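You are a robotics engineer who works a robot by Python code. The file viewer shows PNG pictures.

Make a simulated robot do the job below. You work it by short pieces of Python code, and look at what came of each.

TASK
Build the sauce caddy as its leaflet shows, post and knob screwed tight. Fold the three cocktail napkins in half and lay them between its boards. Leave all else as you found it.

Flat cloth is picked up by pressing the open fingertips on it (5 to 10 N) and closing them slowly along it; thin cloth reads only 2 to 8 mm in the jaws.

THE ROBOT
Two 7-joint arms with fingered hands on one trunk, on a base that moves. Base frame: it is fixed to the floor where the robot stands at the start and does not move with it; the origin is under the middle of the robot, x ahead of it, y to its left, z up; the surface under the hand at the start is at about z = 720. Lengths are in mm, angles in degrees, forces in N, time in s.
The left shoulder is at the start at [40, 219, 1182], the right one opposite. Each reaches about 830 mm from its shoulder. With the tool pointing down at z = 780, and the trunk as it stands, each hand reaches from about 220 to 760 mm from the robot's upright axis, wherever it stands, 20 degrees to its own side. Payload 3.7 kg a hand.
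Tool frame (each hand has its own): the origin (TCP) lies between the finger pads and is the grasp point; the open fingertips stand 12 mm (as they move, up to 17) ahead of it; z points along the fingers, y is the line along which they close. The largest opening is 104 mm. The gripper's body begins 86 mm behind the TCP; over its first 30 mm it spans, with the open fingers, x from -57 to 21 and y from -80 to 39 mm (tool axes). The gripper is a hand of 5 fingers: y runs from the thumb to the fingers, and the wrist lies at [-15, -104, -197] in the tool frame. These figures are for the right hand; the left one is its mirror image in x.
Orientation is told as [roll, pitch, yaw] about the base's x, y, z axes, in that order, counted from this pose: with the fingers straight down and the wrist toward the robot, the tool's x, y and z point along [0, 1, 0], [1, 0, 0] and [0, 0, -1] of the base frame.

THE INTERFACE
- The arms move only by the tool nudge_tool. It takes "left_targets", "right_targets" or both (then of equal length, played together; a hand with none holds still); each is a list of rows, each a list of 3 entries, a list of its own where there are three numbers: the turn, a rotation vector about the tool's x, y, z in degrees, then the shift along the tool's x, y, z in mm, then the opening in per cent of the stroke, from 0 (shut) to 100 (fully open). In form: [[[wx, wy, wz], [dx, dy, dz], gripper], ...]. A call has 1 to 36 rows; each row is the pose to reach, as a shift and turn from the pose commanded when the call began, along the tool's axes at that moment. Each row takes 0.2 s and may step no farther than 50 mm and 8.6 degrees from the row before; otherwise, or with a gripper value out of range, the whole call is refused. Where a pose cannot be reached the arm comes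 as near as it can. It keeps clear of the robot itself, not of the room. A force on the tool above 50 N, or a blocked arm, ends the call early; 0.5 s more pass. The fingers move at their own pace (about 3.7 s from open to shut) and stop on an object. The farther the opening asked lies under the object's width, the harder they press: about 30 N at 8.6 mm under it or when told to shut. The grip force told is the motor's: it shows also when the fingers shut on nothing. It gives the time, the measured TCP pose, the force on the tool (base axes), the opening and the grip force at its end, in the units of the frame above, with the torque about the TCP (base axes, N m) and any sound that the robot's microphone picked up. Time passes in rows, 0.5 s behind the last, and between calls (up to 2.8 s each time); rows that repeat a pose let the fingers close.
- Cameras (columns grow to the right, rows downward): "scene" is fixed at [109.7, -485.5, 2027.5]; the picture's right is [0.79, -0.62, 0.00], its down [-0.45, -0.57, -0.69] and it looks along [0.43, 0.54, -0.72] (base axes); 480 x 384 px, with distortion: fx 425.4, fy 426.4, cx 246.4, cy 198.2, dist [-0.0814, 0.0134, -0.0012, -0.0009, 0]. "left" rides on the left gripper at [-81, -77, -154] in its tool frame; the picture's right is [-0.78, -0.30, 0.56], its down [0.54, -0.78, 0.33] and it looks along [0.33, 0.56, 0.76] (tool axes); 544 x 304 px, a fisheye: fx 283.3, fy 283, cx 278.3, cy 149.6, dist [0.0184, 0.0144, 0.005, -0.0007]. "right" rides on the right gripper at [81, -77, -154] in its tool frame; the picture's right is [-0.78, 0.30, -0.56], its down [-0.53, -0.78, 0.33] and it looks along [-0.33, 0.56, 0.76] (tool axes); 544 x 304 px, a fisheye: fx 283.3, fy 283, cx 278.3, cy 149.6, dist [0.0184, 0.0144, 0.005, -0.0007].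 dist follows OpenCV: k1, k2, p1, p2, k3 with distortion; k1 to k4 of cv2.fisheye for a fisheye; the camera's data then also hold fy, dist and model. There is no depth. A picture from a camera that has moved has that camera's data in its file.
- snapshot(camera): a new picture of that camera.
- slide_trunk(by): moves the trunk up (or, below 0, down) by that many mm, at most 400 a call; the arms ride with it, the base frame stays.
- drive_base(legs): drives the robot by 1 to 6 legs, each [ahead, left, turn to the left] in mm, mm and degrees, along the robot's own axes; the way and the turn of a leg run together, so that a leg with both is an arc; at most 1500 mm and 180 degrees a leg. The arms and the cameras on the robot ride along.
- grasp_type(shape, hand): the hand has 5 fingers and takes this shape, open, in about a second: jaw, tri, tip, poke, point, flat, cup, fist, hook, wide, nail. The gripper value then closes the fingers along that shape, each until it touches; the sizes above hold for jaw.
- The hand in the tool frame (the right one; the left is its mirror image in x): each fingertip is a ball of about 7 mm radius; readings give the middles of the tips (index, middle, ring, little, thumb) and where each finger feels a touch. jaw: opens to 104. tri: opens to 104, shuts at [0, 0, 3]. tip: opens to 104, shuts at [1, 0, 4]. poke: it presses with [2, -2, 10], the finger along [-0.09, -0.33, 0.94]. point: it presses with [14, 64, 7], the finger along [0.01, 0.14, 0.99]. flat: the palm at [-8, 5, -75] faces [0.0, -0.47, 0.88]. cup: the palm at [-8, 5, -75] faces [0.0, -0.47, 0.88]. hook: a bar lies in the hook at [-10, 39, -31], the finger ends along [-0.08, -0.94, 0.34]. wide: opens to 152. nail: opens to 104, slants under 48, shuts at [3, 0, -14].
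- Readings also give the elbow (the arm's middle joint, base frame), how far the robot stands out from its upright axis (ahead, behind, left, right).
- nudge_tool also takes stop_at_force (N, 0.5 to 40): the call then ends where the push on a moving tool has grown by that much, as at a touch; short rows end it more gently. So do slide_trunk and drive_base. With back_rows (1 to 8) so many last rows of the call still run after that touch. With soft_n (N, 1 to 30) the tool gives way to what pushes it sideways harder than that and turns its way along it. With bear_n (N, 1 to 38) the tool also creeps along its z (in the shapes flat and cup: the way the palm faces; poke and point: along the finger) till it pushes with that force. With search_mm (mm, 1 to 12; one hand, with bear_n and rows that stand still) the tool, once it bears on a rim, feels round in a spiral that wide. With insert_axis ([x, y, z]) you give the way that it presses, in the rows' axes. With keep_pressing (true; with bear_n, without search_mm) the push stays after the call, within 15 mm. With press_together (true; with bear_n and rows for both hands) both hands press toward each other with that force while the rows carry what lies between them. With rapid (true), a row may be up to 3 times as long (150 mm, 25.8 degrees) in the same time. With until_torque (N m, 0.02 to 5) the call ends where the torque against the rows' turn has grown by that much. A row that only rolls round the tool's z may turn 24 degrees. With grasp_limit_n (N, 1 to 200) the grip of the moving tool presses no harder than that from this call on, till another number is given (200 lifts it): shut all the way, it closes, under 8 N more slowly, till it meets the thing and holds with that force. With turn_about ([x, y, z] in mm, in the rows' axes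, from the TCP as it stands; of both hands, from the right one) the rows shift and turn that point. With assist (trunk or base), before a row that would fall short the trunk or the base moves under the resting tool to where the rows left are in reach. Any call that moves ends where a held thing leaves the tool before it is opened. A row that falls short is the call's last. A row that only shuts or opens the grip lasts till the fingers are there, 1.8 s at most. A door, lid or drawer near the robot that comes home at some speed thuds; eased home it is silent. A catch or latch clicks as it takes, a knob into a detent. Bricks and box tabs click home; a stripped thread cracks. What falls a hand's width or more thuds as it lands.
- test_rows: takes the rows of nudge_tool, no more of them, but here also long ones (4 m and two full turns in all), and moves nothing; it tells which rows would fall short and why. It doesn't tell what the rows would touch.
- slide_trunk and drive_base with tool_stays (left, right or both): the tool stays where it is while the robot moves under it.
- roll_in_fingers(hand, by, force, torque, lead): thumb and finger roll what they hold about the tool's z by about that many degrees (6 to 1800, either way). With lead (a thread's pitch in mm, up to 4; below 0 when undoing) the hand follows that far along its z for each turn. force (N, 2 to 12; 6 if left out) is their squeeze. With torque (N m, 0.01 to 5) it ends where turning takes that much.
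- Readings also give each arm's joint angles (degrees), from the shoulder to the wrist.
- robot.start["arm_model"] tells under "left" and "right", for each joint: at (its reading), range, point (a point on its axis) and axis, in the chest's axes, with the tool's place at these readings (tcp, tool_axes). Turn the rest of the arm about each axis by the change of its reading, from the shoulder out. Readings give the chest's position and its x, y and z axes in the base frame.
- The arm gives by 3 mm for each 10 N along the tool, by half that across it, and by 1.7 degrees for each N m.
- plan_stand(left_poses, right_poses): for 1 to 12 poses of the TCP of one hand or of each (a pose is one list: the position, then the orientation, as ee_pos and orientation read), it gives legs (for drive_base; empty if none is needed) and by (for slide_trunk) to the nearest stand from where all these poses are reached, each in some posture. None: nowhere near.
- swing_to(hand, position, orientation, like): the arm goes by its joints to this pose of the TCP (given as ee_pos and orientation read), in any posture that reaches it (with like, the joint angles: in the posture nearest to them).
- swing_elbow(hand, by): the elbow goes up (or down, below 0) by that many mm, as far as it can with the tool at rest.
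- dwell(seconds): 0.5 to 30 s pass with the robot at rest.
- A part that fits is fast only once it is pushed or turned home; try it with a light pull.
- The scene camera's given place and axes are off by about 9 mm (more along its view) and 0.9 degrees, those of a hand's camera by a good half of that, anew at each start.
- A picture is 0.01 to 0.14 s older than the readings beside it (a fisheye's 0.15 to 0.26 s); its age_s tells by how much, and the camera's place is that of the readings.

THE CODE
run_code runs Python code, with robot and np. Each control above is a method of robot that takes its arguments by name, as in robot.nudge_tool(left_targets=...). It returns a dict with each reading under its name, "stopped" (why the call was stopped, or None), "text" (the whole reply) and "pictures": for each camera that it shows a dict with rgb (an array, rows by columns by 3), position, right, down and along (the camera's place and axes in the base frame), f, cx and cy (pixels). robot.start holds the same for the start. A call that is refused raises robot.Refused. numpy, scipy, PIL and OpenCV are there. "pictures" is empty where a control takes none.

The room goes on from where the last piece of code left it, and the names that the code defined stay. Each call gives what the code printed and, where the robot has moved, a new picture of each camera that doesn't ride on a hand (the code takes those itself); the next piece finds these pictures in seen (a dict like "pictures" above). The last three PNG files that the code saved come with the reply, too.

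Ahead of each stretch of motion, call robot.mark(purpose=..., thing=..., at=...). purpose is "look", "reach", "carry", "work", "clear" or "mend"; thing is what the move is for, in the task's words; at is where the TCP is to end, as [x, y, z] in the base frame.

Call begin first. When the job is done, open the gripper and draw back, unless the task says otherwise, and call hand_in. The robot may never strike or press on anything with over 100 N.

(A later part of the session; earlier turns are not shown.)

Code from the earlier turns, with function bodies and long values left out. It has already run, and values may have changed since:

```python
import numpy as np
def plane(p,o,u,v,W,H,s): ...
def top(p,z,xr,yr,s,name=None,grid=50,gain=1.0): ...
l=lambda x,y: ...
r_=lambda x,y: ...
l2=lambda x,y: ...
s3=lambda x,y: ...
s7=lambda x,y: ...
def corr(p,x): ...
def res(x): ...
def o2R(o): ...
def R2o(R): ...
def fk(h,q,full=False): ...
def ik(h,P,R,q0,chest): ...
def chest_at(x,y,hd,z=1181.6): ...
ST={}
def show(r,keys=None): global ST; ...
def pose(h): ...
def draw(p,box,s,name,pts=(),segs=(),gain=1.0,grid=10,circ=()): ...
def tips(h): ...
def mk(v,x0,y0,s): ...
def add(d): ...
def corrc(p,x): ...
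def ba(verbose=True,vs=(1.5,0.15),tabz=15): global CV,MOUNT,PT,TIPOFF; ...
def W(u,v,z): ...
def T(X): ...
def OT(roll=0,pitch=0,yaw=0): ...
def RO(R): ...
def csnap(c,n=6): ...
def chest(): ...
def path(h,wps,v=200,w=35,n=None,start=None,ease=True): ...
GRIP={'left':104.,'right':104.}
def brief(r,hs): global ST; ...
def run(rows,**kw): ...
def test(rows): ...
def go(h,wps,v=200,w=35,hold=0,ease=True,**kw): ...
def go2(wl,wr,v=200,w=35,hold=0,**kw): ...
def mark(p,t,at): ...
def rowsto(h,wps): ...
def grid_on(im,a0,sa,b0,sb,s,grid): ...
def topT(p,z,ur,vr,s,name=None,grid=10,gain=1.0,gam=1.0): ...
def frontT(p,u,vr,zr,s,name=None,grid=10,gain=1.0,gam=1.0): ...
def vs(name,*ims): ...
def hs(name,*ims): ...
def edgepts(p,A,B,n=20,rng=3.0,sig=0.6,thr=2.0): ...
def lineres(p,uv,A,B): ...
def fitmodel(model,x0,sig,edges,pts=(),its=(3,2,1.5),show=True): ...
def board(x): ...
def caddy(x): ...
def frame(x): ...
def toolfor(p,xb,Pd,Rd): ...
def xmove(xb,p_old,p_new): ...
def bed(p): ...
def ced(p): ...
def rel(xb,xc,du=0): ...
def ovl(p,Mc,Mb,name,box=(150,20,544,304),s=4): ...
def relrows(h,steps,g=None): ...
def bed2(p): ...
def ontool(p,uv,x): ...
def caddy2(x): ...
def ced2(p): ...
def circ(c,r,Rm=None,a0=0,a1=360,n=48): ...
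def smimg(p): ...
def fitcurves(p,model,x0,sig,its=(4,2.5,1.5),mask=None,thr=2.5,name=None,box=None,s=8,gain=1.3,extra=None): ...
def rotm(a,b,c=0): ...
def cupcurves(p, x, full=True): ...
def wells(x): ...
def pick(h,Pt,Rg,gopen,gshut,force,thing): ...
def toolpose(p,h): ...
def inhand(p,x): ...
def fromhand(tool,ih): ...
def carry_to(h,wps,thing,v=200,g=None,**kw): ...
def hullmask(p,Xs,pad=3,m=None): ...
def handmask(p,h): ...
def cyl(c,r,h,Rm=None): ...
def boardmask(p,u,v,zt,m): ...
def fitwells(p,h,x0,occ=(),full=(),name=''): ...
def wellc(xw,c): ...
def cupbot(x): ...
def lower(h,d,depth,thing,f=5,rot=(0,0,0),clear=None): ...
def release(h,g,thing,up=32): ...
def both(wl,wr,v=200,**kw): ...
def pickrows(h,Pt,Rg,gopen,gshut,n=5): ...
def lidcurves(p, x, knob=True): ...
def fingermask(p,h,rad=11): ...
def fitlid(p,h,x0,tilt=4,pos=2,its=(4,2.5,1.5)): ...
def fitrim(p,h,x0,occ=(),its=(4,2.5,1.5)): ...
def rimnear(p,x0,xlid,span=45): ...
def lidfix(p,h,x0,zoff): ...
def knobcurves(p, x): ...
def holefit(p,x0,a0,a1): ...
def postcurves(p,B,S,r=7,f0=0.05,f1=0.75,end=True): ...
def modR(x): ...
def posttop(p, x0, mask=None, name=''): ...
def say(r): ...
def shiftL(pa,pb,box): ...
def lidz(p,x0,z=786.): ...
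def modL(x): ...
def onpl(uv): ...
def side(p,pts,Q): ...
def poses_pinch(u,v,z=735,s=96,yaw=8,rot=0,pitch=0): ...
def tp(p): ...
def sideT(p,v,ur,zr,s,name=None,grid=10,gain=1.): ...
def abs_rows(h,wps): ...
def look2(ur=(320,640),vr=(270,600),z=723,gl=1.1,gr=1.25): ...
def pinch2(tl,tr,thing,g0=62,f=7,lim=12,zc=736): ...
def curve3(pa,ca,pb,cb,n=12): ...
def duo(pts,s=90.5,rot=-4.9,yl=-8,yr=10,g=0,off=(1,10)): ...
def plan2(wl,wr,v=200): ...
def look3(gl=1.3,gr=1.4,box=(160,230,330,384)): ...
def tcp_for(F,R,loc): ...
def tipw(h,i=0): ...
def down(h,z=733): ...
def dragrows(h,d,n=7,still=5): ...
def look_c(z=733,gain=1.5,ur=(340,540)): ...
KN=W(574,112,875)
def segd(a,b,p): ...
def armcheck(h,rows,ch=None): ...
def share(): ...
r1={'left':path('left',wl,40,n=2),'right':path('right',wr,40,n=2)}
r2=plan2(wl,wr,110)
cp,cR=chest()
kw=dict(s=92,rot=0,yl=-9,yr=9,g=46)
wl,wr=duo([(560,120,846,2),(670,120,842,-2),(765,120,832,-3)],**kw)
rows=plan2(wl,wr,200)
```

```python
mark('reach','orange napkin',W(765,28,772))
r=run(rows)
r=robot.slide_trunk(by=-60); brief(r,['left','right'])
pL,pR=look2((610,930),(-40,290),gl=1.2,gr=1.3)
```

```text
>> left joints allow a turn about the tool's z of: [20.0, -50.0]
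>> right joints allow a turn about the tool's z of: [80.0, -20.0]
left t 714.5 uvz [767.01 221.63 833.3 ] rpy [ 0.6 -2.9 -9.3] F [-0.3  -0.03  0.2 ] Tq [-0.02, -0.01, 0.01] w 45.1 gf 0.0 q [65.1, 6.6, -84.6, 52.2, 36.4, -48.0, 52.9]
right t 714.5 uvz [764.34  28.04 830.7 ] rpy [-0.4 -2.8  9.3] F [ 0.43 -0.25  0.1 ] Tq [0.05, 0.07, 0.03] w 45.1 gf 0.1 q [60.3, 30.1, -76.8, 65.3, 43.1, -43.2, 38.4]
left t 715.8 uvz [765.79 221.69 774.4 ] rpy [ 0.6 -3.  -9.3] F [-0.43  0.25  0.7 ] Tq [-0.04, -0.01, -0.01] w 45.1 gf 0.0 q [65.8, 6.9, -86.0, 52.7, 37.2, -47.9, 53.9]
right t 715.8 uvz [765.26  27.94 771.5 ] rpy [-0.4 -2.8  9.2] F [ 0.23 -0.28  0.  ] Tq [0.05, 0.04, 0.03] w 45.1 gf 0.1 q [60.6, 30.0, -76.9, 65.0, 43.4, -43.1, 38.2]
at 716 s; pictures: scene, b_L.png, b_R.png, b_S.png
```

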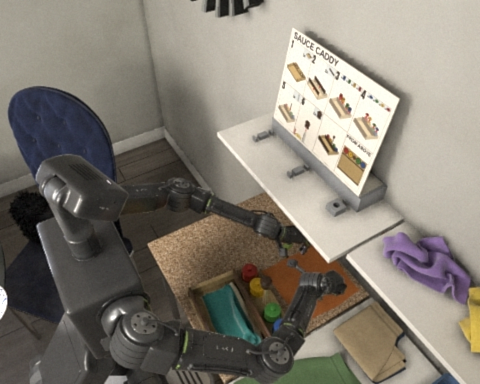

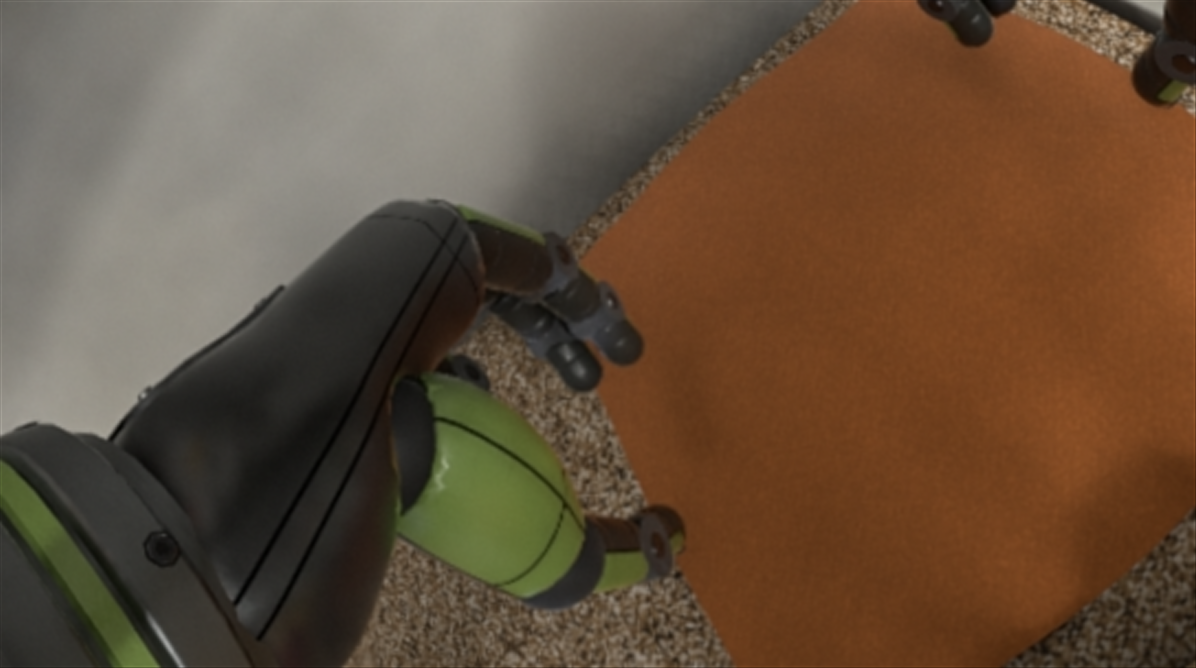

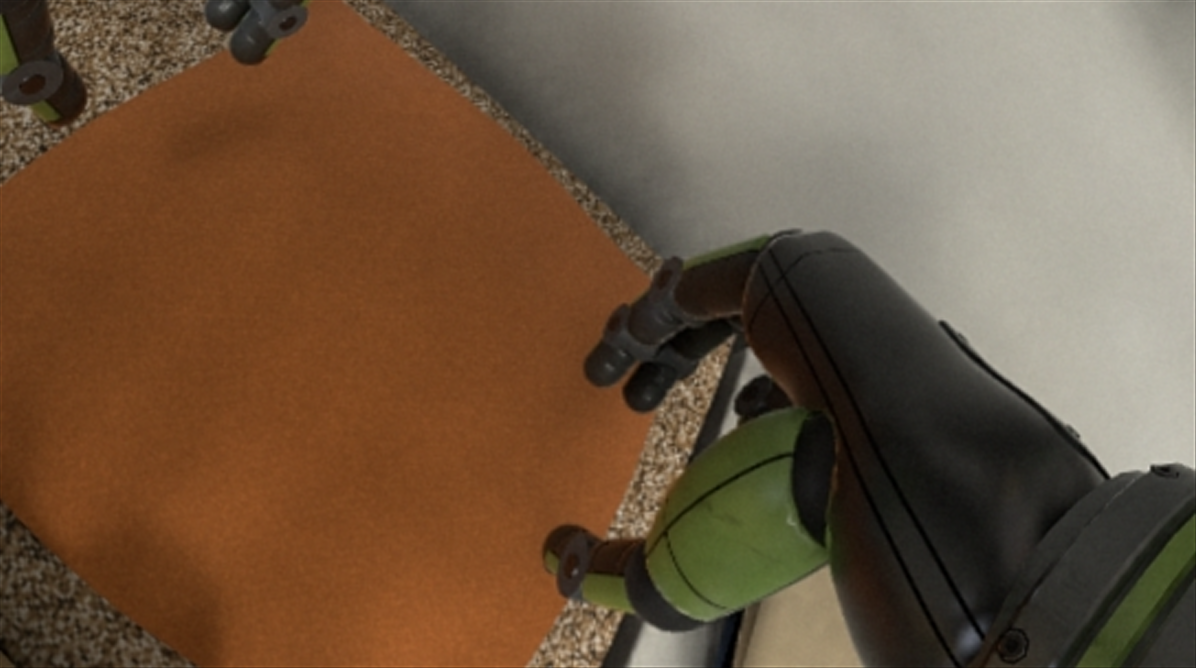

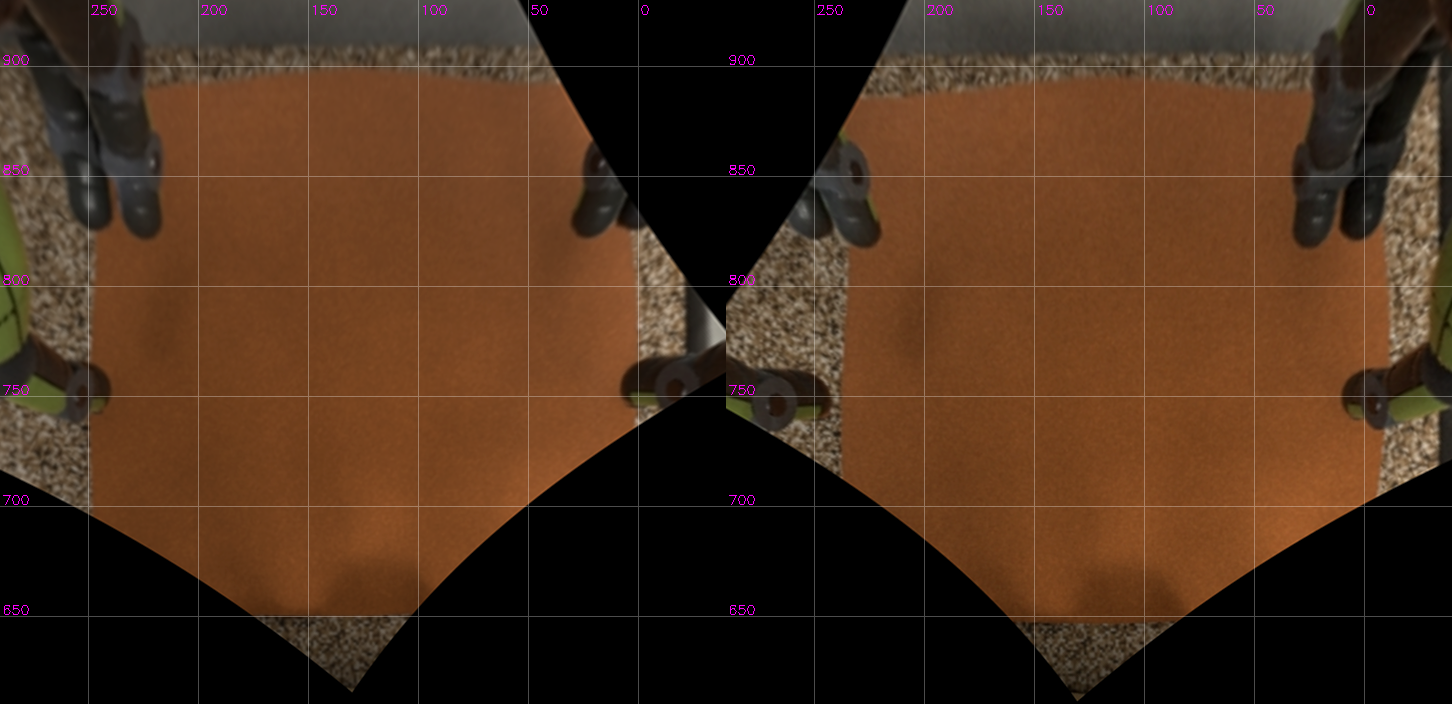

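```python
r=pinch2((766,218,OT(0,-0.3,-9)),(765.5,21,OT(0,-0.2,9)),'orange napkin',g0=47,f=10,lim=18)
for h in ('left','right'): print(h,[T(tipw(h,i)) for i in (0,1,4)])
pL,pR=look2((610,930),(-40,290),gl=1.3,gr=1.4)
```

```text
>> left joints allow a turn about the tool's z of: [20.0, -30.0]
>> right joints allow a turn about the tool's z of: [70.0, -10.0]
left t 717.7 uvz [766.3  217.32 735.5 ] rpy [ 0.1 -0.6 -8.9] F [ 0.01 -0.1   0.7 ] Tq [0.01, 0.05, 0.02] w 46.1 gf 0.1 q [63.0, 1.2, -85.3, 40.3, 40.1, -42.8, 48.4]
right t 717.7 uvz [764.5   20.61 735.5 ] rpy [-0.2 -0.4  8.9] F [ 0.23 -0.28  0.1 ] Tq [0.06, 0.04, 0.03] w 46.4 gf 0.0 q [58.7, 26.9, -77.0, 57.0, 46.7, -39.9, 33.4]
>> left_mean force: [0.54, 0.78, 8.6]
>> right_mean force: [-0.52, -0.62, 8.27]
>> left joints allow a turn about the tool's z of: [10.0, -30.0]
>> right joints allow a turn about the tool's z of: [70.0, -10.0]
left t 722.2 uvz [769.06 218.74 728.1 ] rpy [-0.  -1.1 -8.8] F [ 2.41  1.79 10.7 ] Tq [-0.07, -0.06, 0.06] w 0.6 gf 18.0 q [62.3, -0.7, -84.7, 35.8, 40.3, -40.2, 46.7]
right t 722.2 uvz [765.94  23.79 726.8 ] rpy [ 0.1 -0.4  9. ] F [-0.92  0.1   8.6 ] Tq [0.02, 0.04, 0.03] w 1.0 gf 18.2 q [58.1, 25.1, -76.7, 53.5, 47.7, -38.2, 31.5]
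[[-8.8, 2.9, 3.1], [10.4, -7.4, 0.3], [25.1, -4.9, -64.6], [37.4, -5.0, -69.0], [-1.9, -1.4, -1.6]] [[4.0, -3.6, 2.2], [-8.1, 1.0, 1.8], [-24.1, -5.0, -65.3], [-36.3, -5.9, -69.6], [-3.0, -6.2, -0.3]]
left [array([770.63, 209.59, 725.06]), array([763.34, 230.15, 727.66]), array([767.35, 217.08, 729.67])]
right [array([761.77,  27.19, 724.58]), array([768.21,  15.95, 724.99]), array([760.29,  19.86, 727.05])]
at 723 s; pictures: scene, b_L.png, b_R.png, b_S.png
```

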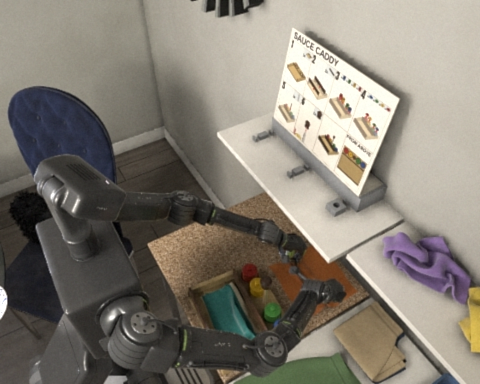

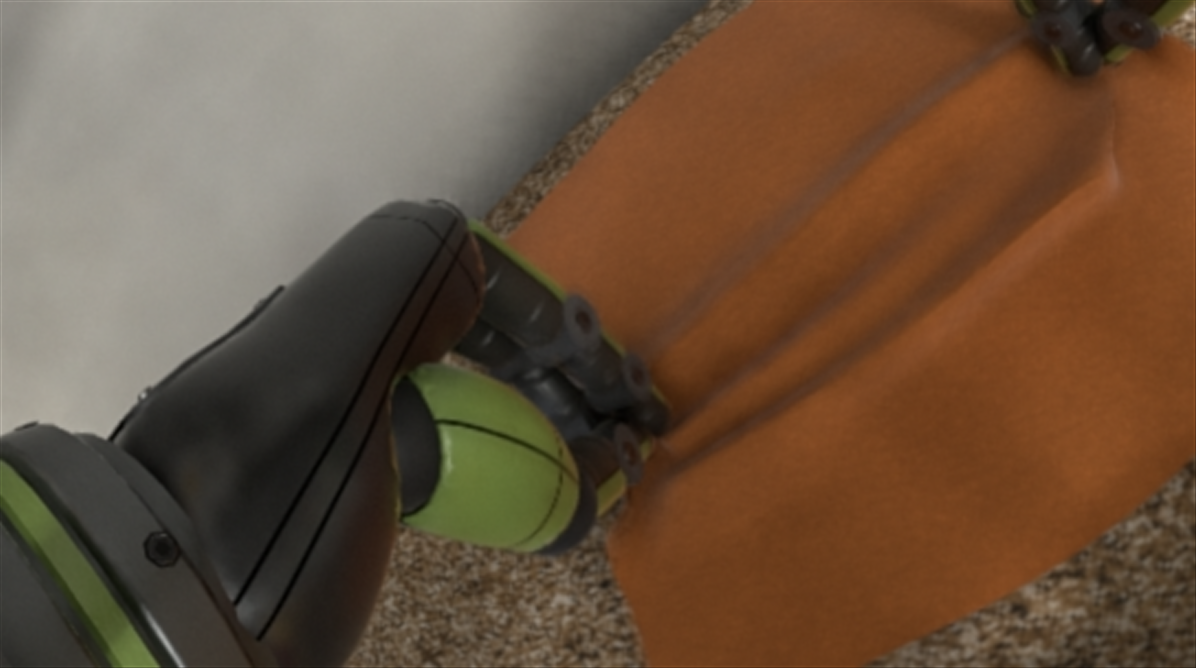

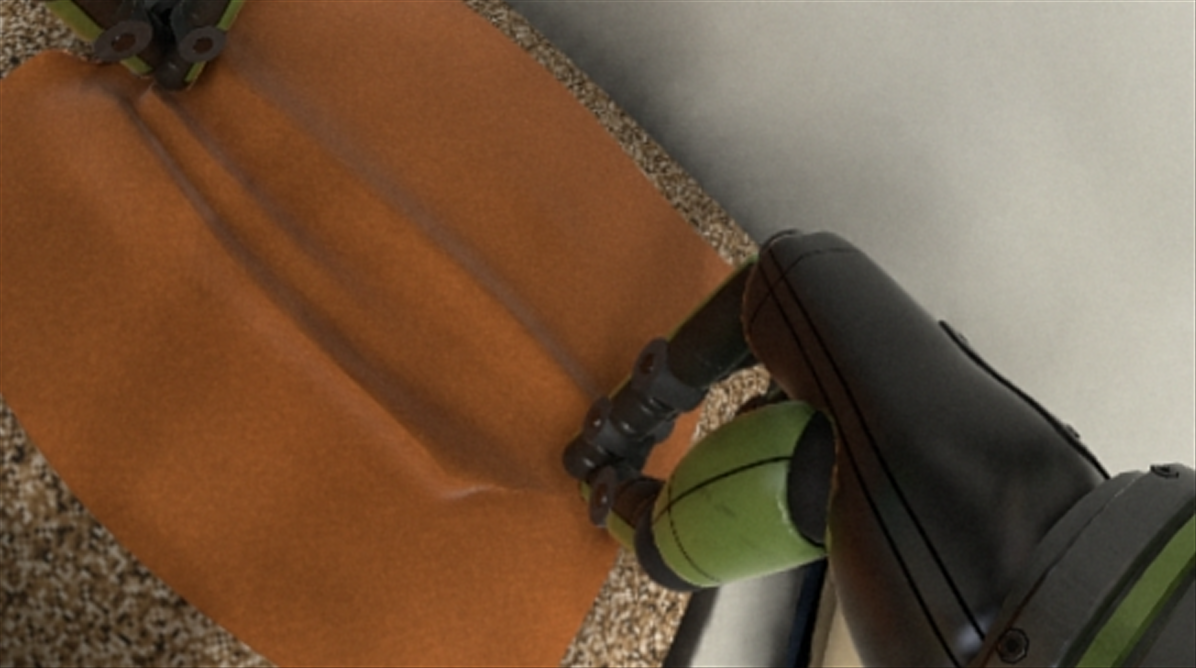

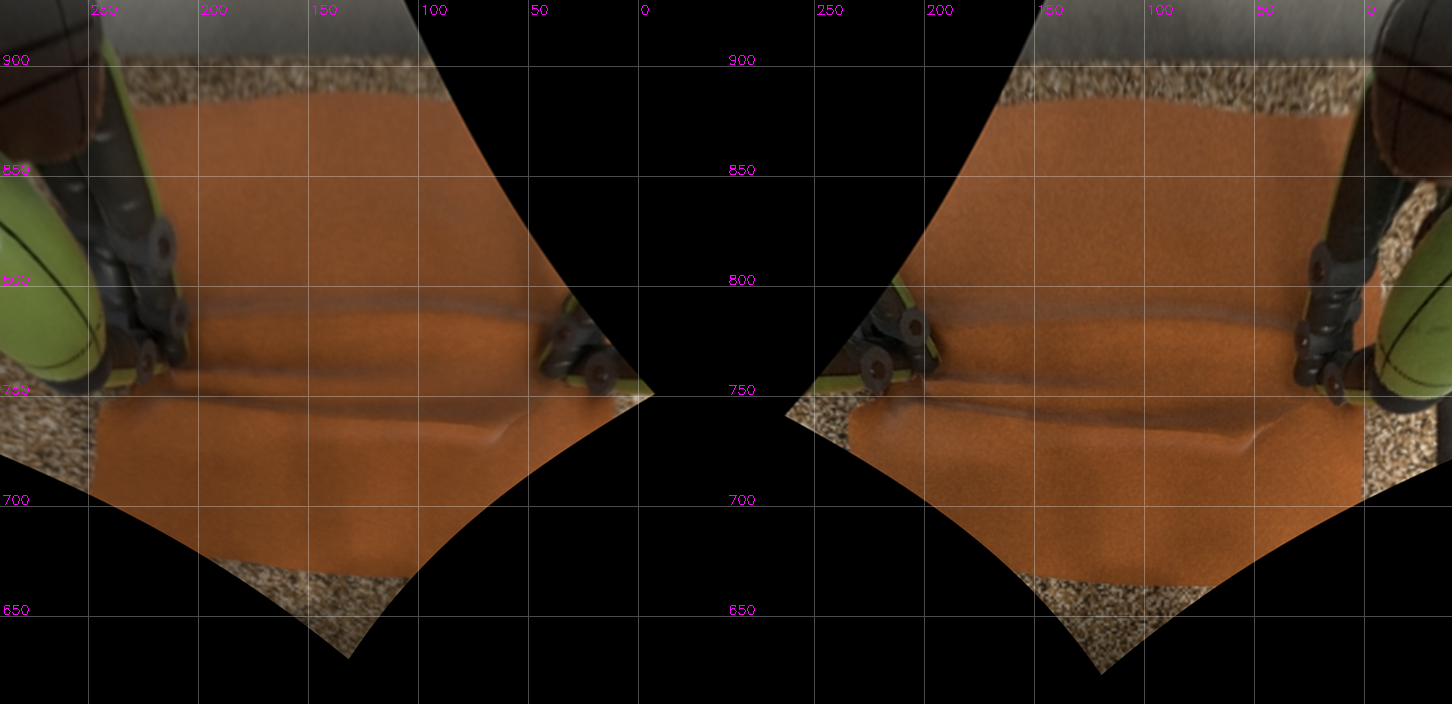

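```python
mark('mend','orange napkin',W(768,21,755))
wl=[(W(768,218,742),None,4),(W(772,218,754),OT(0,-0.3,-9),26),(W(778,218,756),OT(0,-0.3,-9),42)]
wr=[(W(765,22,741),None,4),(W(767,22,753),OT(0,-0.2,9),26),(W(770,22,755),OT(0,-0.2,9),48)]
r=run(plan2(wl,wr,80)); r=robot.dwell(seconds=0.5)
pL,pR=look2((610,930),(-40,290),gl=1.5,gr=1.6)
```

```text
>> left joints allow a turn about the tool's z of: [20.0, -30.0]
>> right joints allow a turn about the tool's z of: [70.0, -20.0]
left t 725.5 uvz [775.77 216.4  748.9 ] rpy [-0.1  0.1 -8.9] F [-0.21  0.08  0.4 ] Tq [-0.01, 0.01, 0.01] w 41.3 gf 0.0 q [64.3, -0.3, -83.1, 37.2, 42.8, -43.4, 44.0]
right t 725.5 uvz [768.69  19.18 749.3 ] rpy [-0.1 -0.1  8.9] F [ 0.15 -0.39 -0.1 ] Tq [0.07, 0.03, 0.03] w 45.8 gf 0.2 q [59.7, 27.2, -75.8, 57.6, 48.0, -41.8, 31.8]
at 726 s; pictures: scene, b_L.png, b_R.png, b_S.png
```

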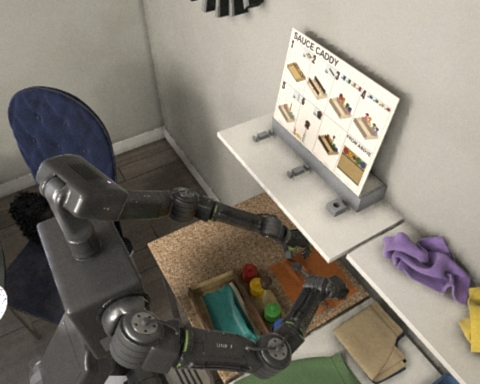

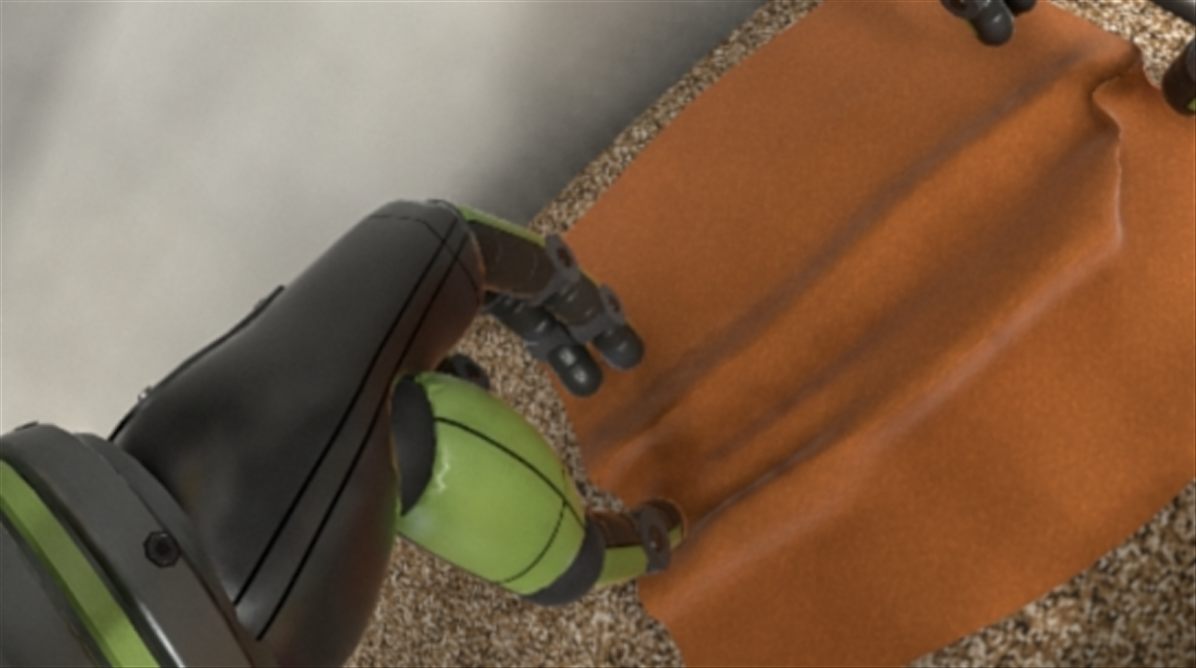

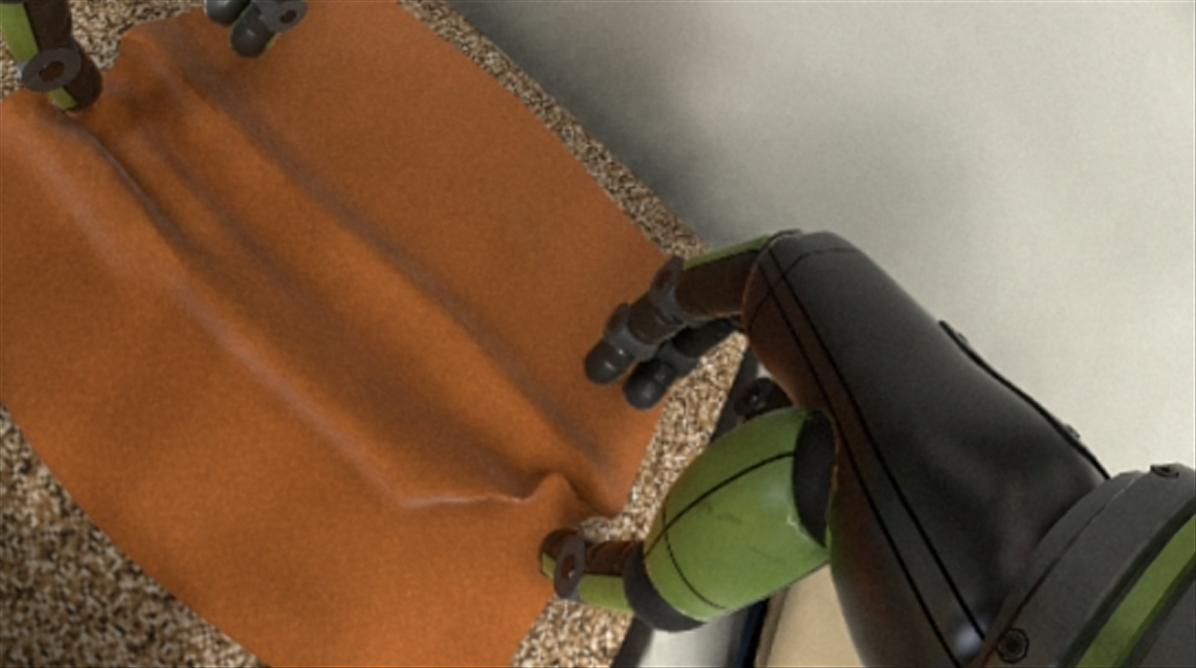

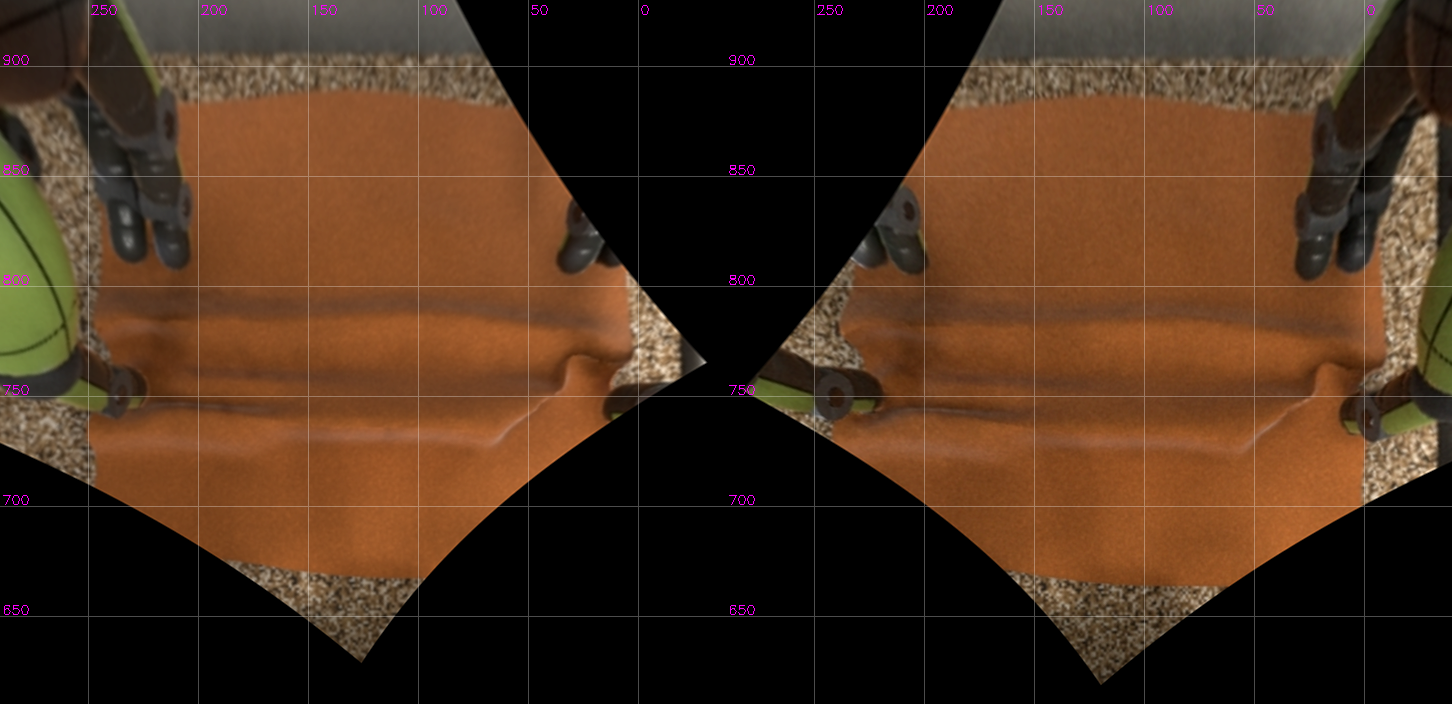

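```python
gl_,gr_=42,50
mark('reach','orange napkin',W(769,22,730))
wl=[(W(778.5,215,742),OT(0,-0.1,-9),gl_),(W(778.5,215,735.5),OT(0,-0.1,-9),gl_)]
wr=[(W(768.5,22,742),OT(0,-0.1,9),gr_),(W(768.5,22,735),OT(0,-0.1,9),gr_)]
r=run(plan2(wl,wr,60))
mark('work','orange napkin',W(769,22,728))
r=run({'left':[[[0,0,0],[0,0,0],x/104*100] for x in [gl_]*6+[0,0,0]],'right':[[[0,0,0],[0,0,0],x/104*100] for x in [gr_]*6+[0,0,0]]},bear_n=8,grasp_limit_n=16)
print(ST['left_fingertips'],ST['right_fingertips'])
pL,pR=look2((610,930),(-40,290),gl=1.5,gr=1.6)
```

```text
>> left joints allow a turn about the tool's z of: [10.0, -20.0]
>> right joints allow a turn about the tool's z of: [70.0, -10.0]
left t 726.9 uvz [778.63 215.12 735.9 ] rpy [-0.1  0.1 -9.3] F [-0.1  -0.01  0.5 ] Tq [0.0, 0.03, 0.01] w 41.6 gf 0.0 q [63.5, -3.4, -82.5, 30.3, 44.4, -40.1, 40.1]
right t 726.9 uvz [768.21  22.44 734.5 ] rpy [-0.  -0.1  8.9] F [ 0.13 -0.29 -0.1 ] Tq [0.06, 0.01, 0.03] w 48.6 gf 0.0 q [58.6, 25.6, -75.9, 54.8, 47.5, -39.9, 31.3]
>> left_mean force: [1.27, -0.21, 6.65]
>> right_mean force: [1.03, -0.75, 6.91]
>> left joints allow a turn about the tool's z of: [10.0, -10.0]
>> right joints allow a turn about the tool's z of: [60.0, -10.0]
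left t 731.6 uvz [780.77 214.96 727.5 ] rpy [-0.1 -0.4 -9.3] F [2.69 0.21 8.  ] Tq [-0.09, -0.05, 0.06] w 3.2 gf 16.2 q [62.8, -6.1, -81.6, 24.3, 45.4, -36.9, 37.0]
right t 731.6 uvz [771.93  22.47 729.3 ] rpy [-0.  -0.7  8.9] F [ 4.98 -1.24  9.8 ] Tq [0.08, -0.03, -0.01] w 0.3 gf 15.8 q [58.2, 24.4, -75.5, 52.1, 47.7, -38.1, 30.1]
[[-8.0, 9.2, 2.7], [9.6, -9.3, -1.4], [25.2, -4.4, -65.3], [36.6, -5.1, -71.4], [-1.5, 2.4, -1.9]] [[9.0, 6.1, 4.4], [-6.4, 1.7, 3.3], [-25.6, -4.8, -65.2], [-37.6, -6.1, -69.6], [3.0, -9.6, 2.2]]
at 732 s; pictures: scene, b_L.png, b_R.png, b_S.png
```

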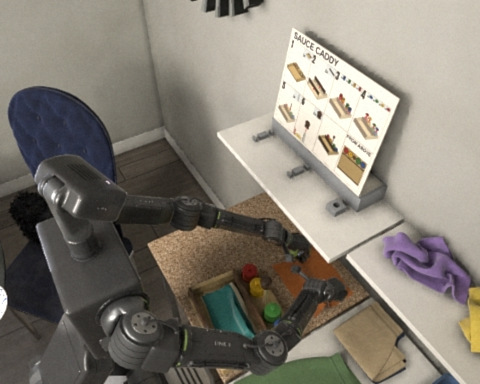

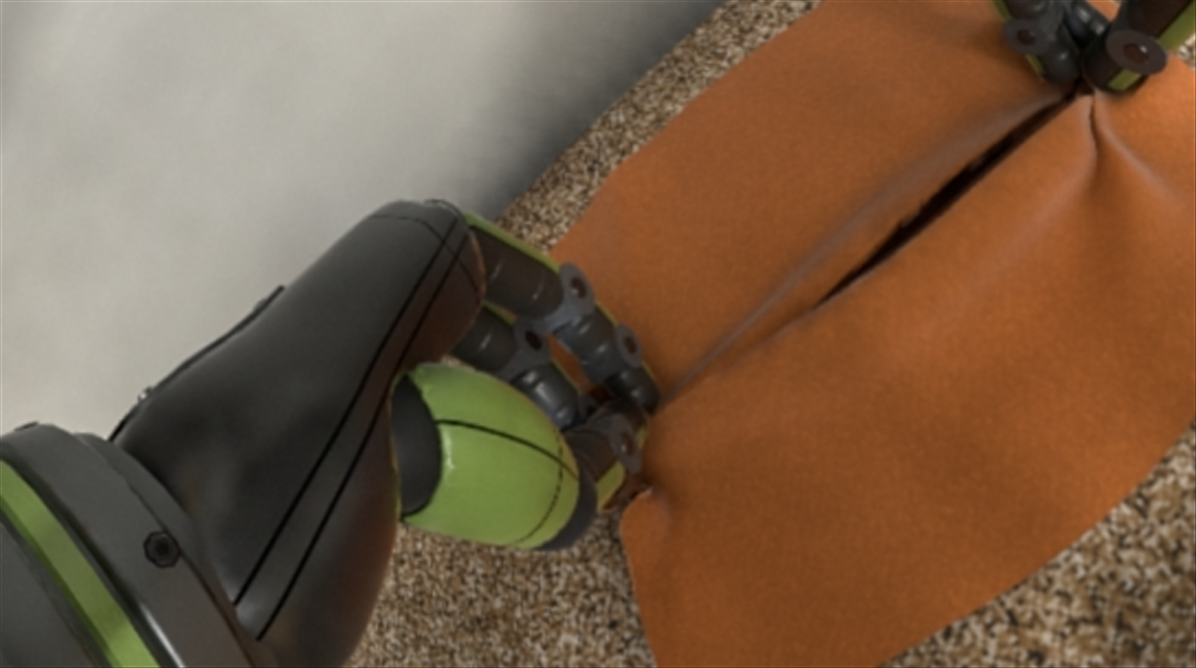

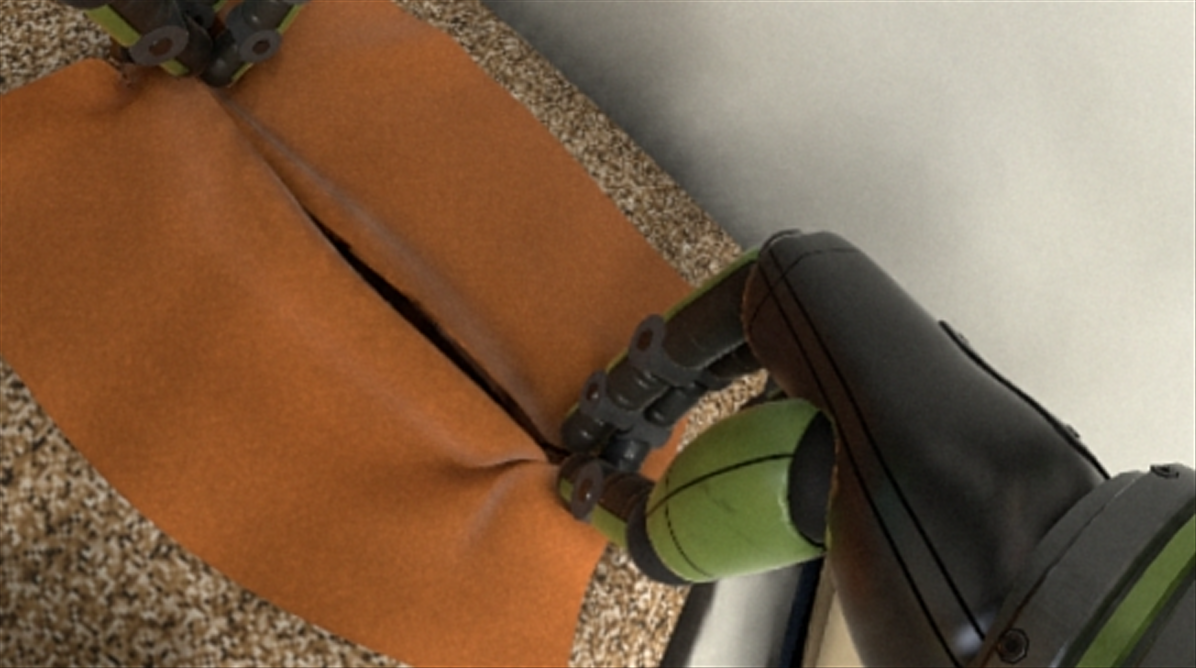

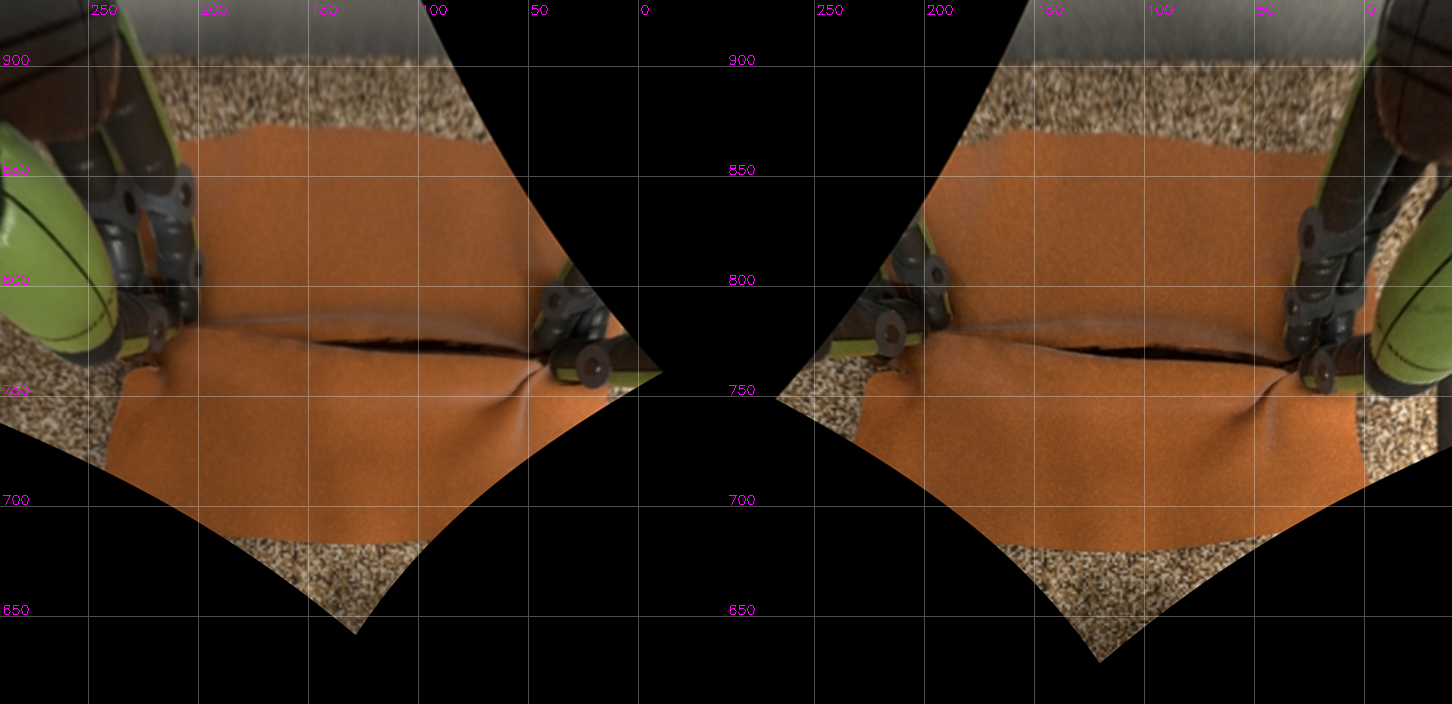

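```python
mark('carry','orange napkin',pose('right')[0]+W(-5,0,40))
st=[([a,0,z],[0,0,0],0) for a,z in zip((0,0,0,0,-1,-2,-3,-3),(2,5,10,17,26,35,42,45))]
r=run({'left':relrows('left',st),'right':relrows('right',st)})
print(ST['left_fingertips'],ST['right_fingertips'])
pL,pR=look2((610,930),(-40,290),gl=1.5,gr=1.6)
```

```text
>> left joints allow a turn about the tool's z of: [20.0, -30.0]
>> right joints allow a turn about the tool's z of: [80.0, -50.0]
left t 734.3 uvz [775.5  215.26 767.9 ] rpy [-0.1  0.1 -9.3] F [-0.2  -0.02  0.2 ] Tq [-0.02, 0.0, 0.0] w 2.9 gf 15.6 q [65.2, 1.5, -81.4, 41.7, 42.0, -46.8, 44.1]
right t 734.3 uvz [766.36  21.93 767.3 ] rpy [-0.1 -0.1  8.8] F [ 0.33 -0.26 -0.5 ] Tq [0.07, 0.01, 0.03] w 0.0 gf 15.6 q [60.2, 28.6, -74.3, 61.5, 47.0, -45.1, 32.9]
[[-8.9, 9.2, 2.4], [9.6, -10.1, -0.7], [25.2, -4.4, -65.3], [36.6, -5.1, -71.4], [-1.4, 2.5, -3.3]] [[9.3, 3.0, 4.0], [-7.0, 0.1, 3.7], [-25.6, -4.8, -65.2], [-37.6, -6.1, -69.6], [3.0, -9.6, 2.2]]
at 734 s; pictures: scene, b_L.png, b_R.png, b_S.png
```

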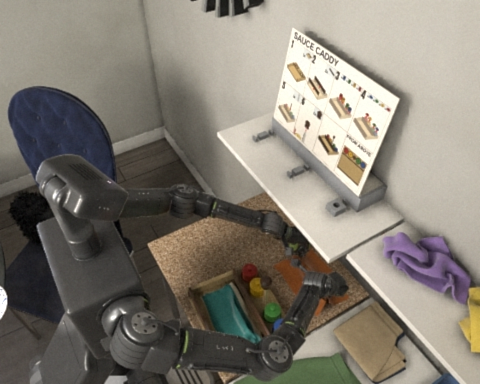

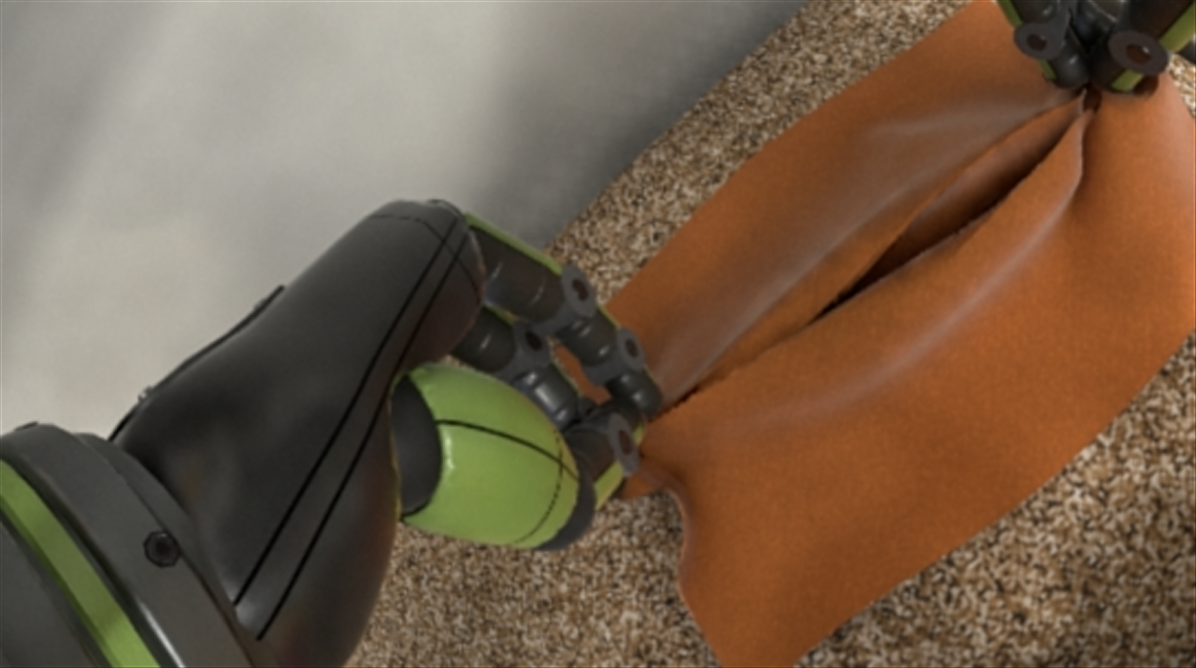

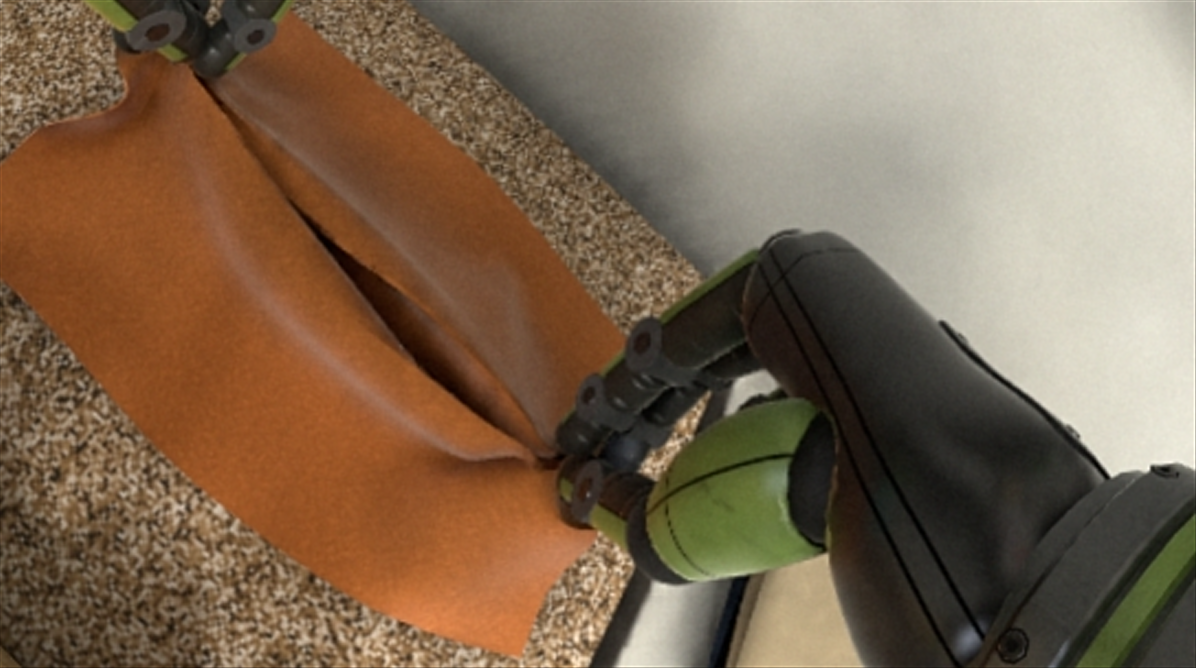

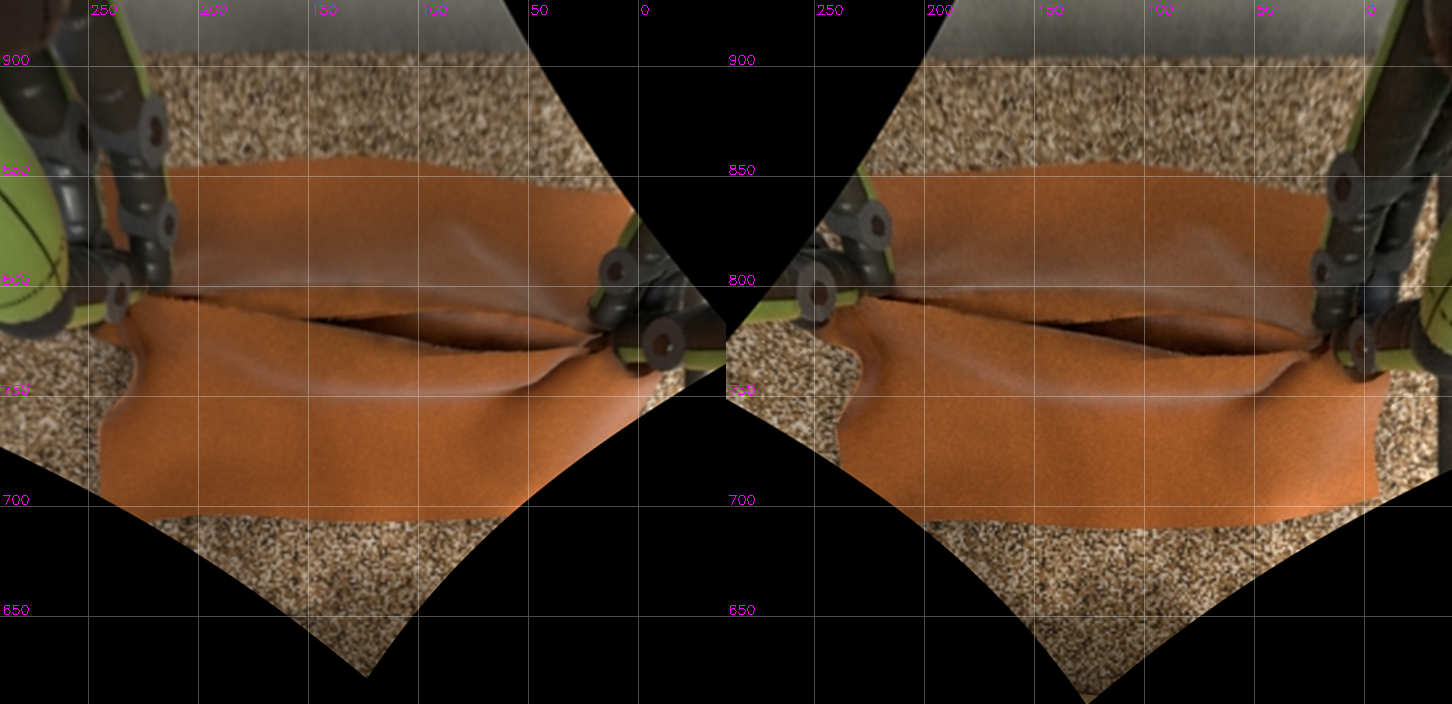

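```python
mark('carry','orange napkin',W(396,38,850))
kw=dict(s=91.5,rot=-2.5,yl=-7,yr=11)
wl,wr=duo([(755,114,805,-3),(725,116,832,-8),(692,118,846,-13)],**kw)
rows=plan2(wl,wr,120); t=test(rows)
r=run(rows)
if not r['stopped']:
    r=robot.slide_trunk(by=59); brief(r,['left','right']); print(ST['chest position'])
pL,pR,pS=look3(box=(160,210,360,384))
```

```text
test: every row is in reach
left fingertips at the last pose, as now bent (base frame): [[724.0, 127.0, 845.0], [711.0, 150.0, 844.0], [705.0, 165.0, 908.0], [706.0, 177.0, 914.0], [719.0, 135.0, 848.0]]
right fingertips at the last pose, as now bent (base frame): [[690.0, -43.0, 842.0], [687.0, -60.0, 842.0], [668.0, -75.0, 910.0], [666.0, -87.0, 914.0], [678.0, -50.0, 842.0]]
>> left joints allow a turn about the tool's z of: [50.0, -110.0]
>> right joints allow a turn about the tool's z of: [90.0, -40.0]
left t 736.2 uvz [696.22 220.08 844.8 ] rpy [  1.8 -12.8  -9.4] F [-0.05 -0.41  0.4 ] Tq [0.01, 0.05, 0.02] w 2.9 gf 15.7 q [64.1, 19.9, -84.1, 89.8, 18.4, -66.4, 71.2]
right t 736.2 uvz [687.6   26.61 845.9 ] rpy [ -2.4 -12.6   8.8] F [ 0.6   0.07 -0.1 ] Tq [0.06, 0.07, 0.03] w 0.0 gf 15.9 q [54.5, 46.0, -71.7, 102.0, 22.8, -56.1, 58.0]
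left t 737.6 uvz [696.22 219.17 903.3 ] rpy [  1.7 -12.7  -9.4] F [-0.14 -0.52  0.8 ] Tq [0.05, 0.07, 0.05] w 2.9 gf 16.1 q [64.4, 19.9, -84.7, 89.9, 18.6, -66.3, 71.7]
right t 737.6 uvz [687.68  26.82 904.3 ] rpy [ -2.4 -12.5   8.9] F [ 0.42 -0.15 -0.1 ] Tq [0.06, 0.05, 0.03] w 0.0 gf 16.0 q [54.7, 46.1, -72.0, 102.1, 22.9, -56.0, 58.1]
[143.7, 193.8, 1231.7]
at 738 s; pictures: scene, b_L.png, b_R.png, b_S.png
```

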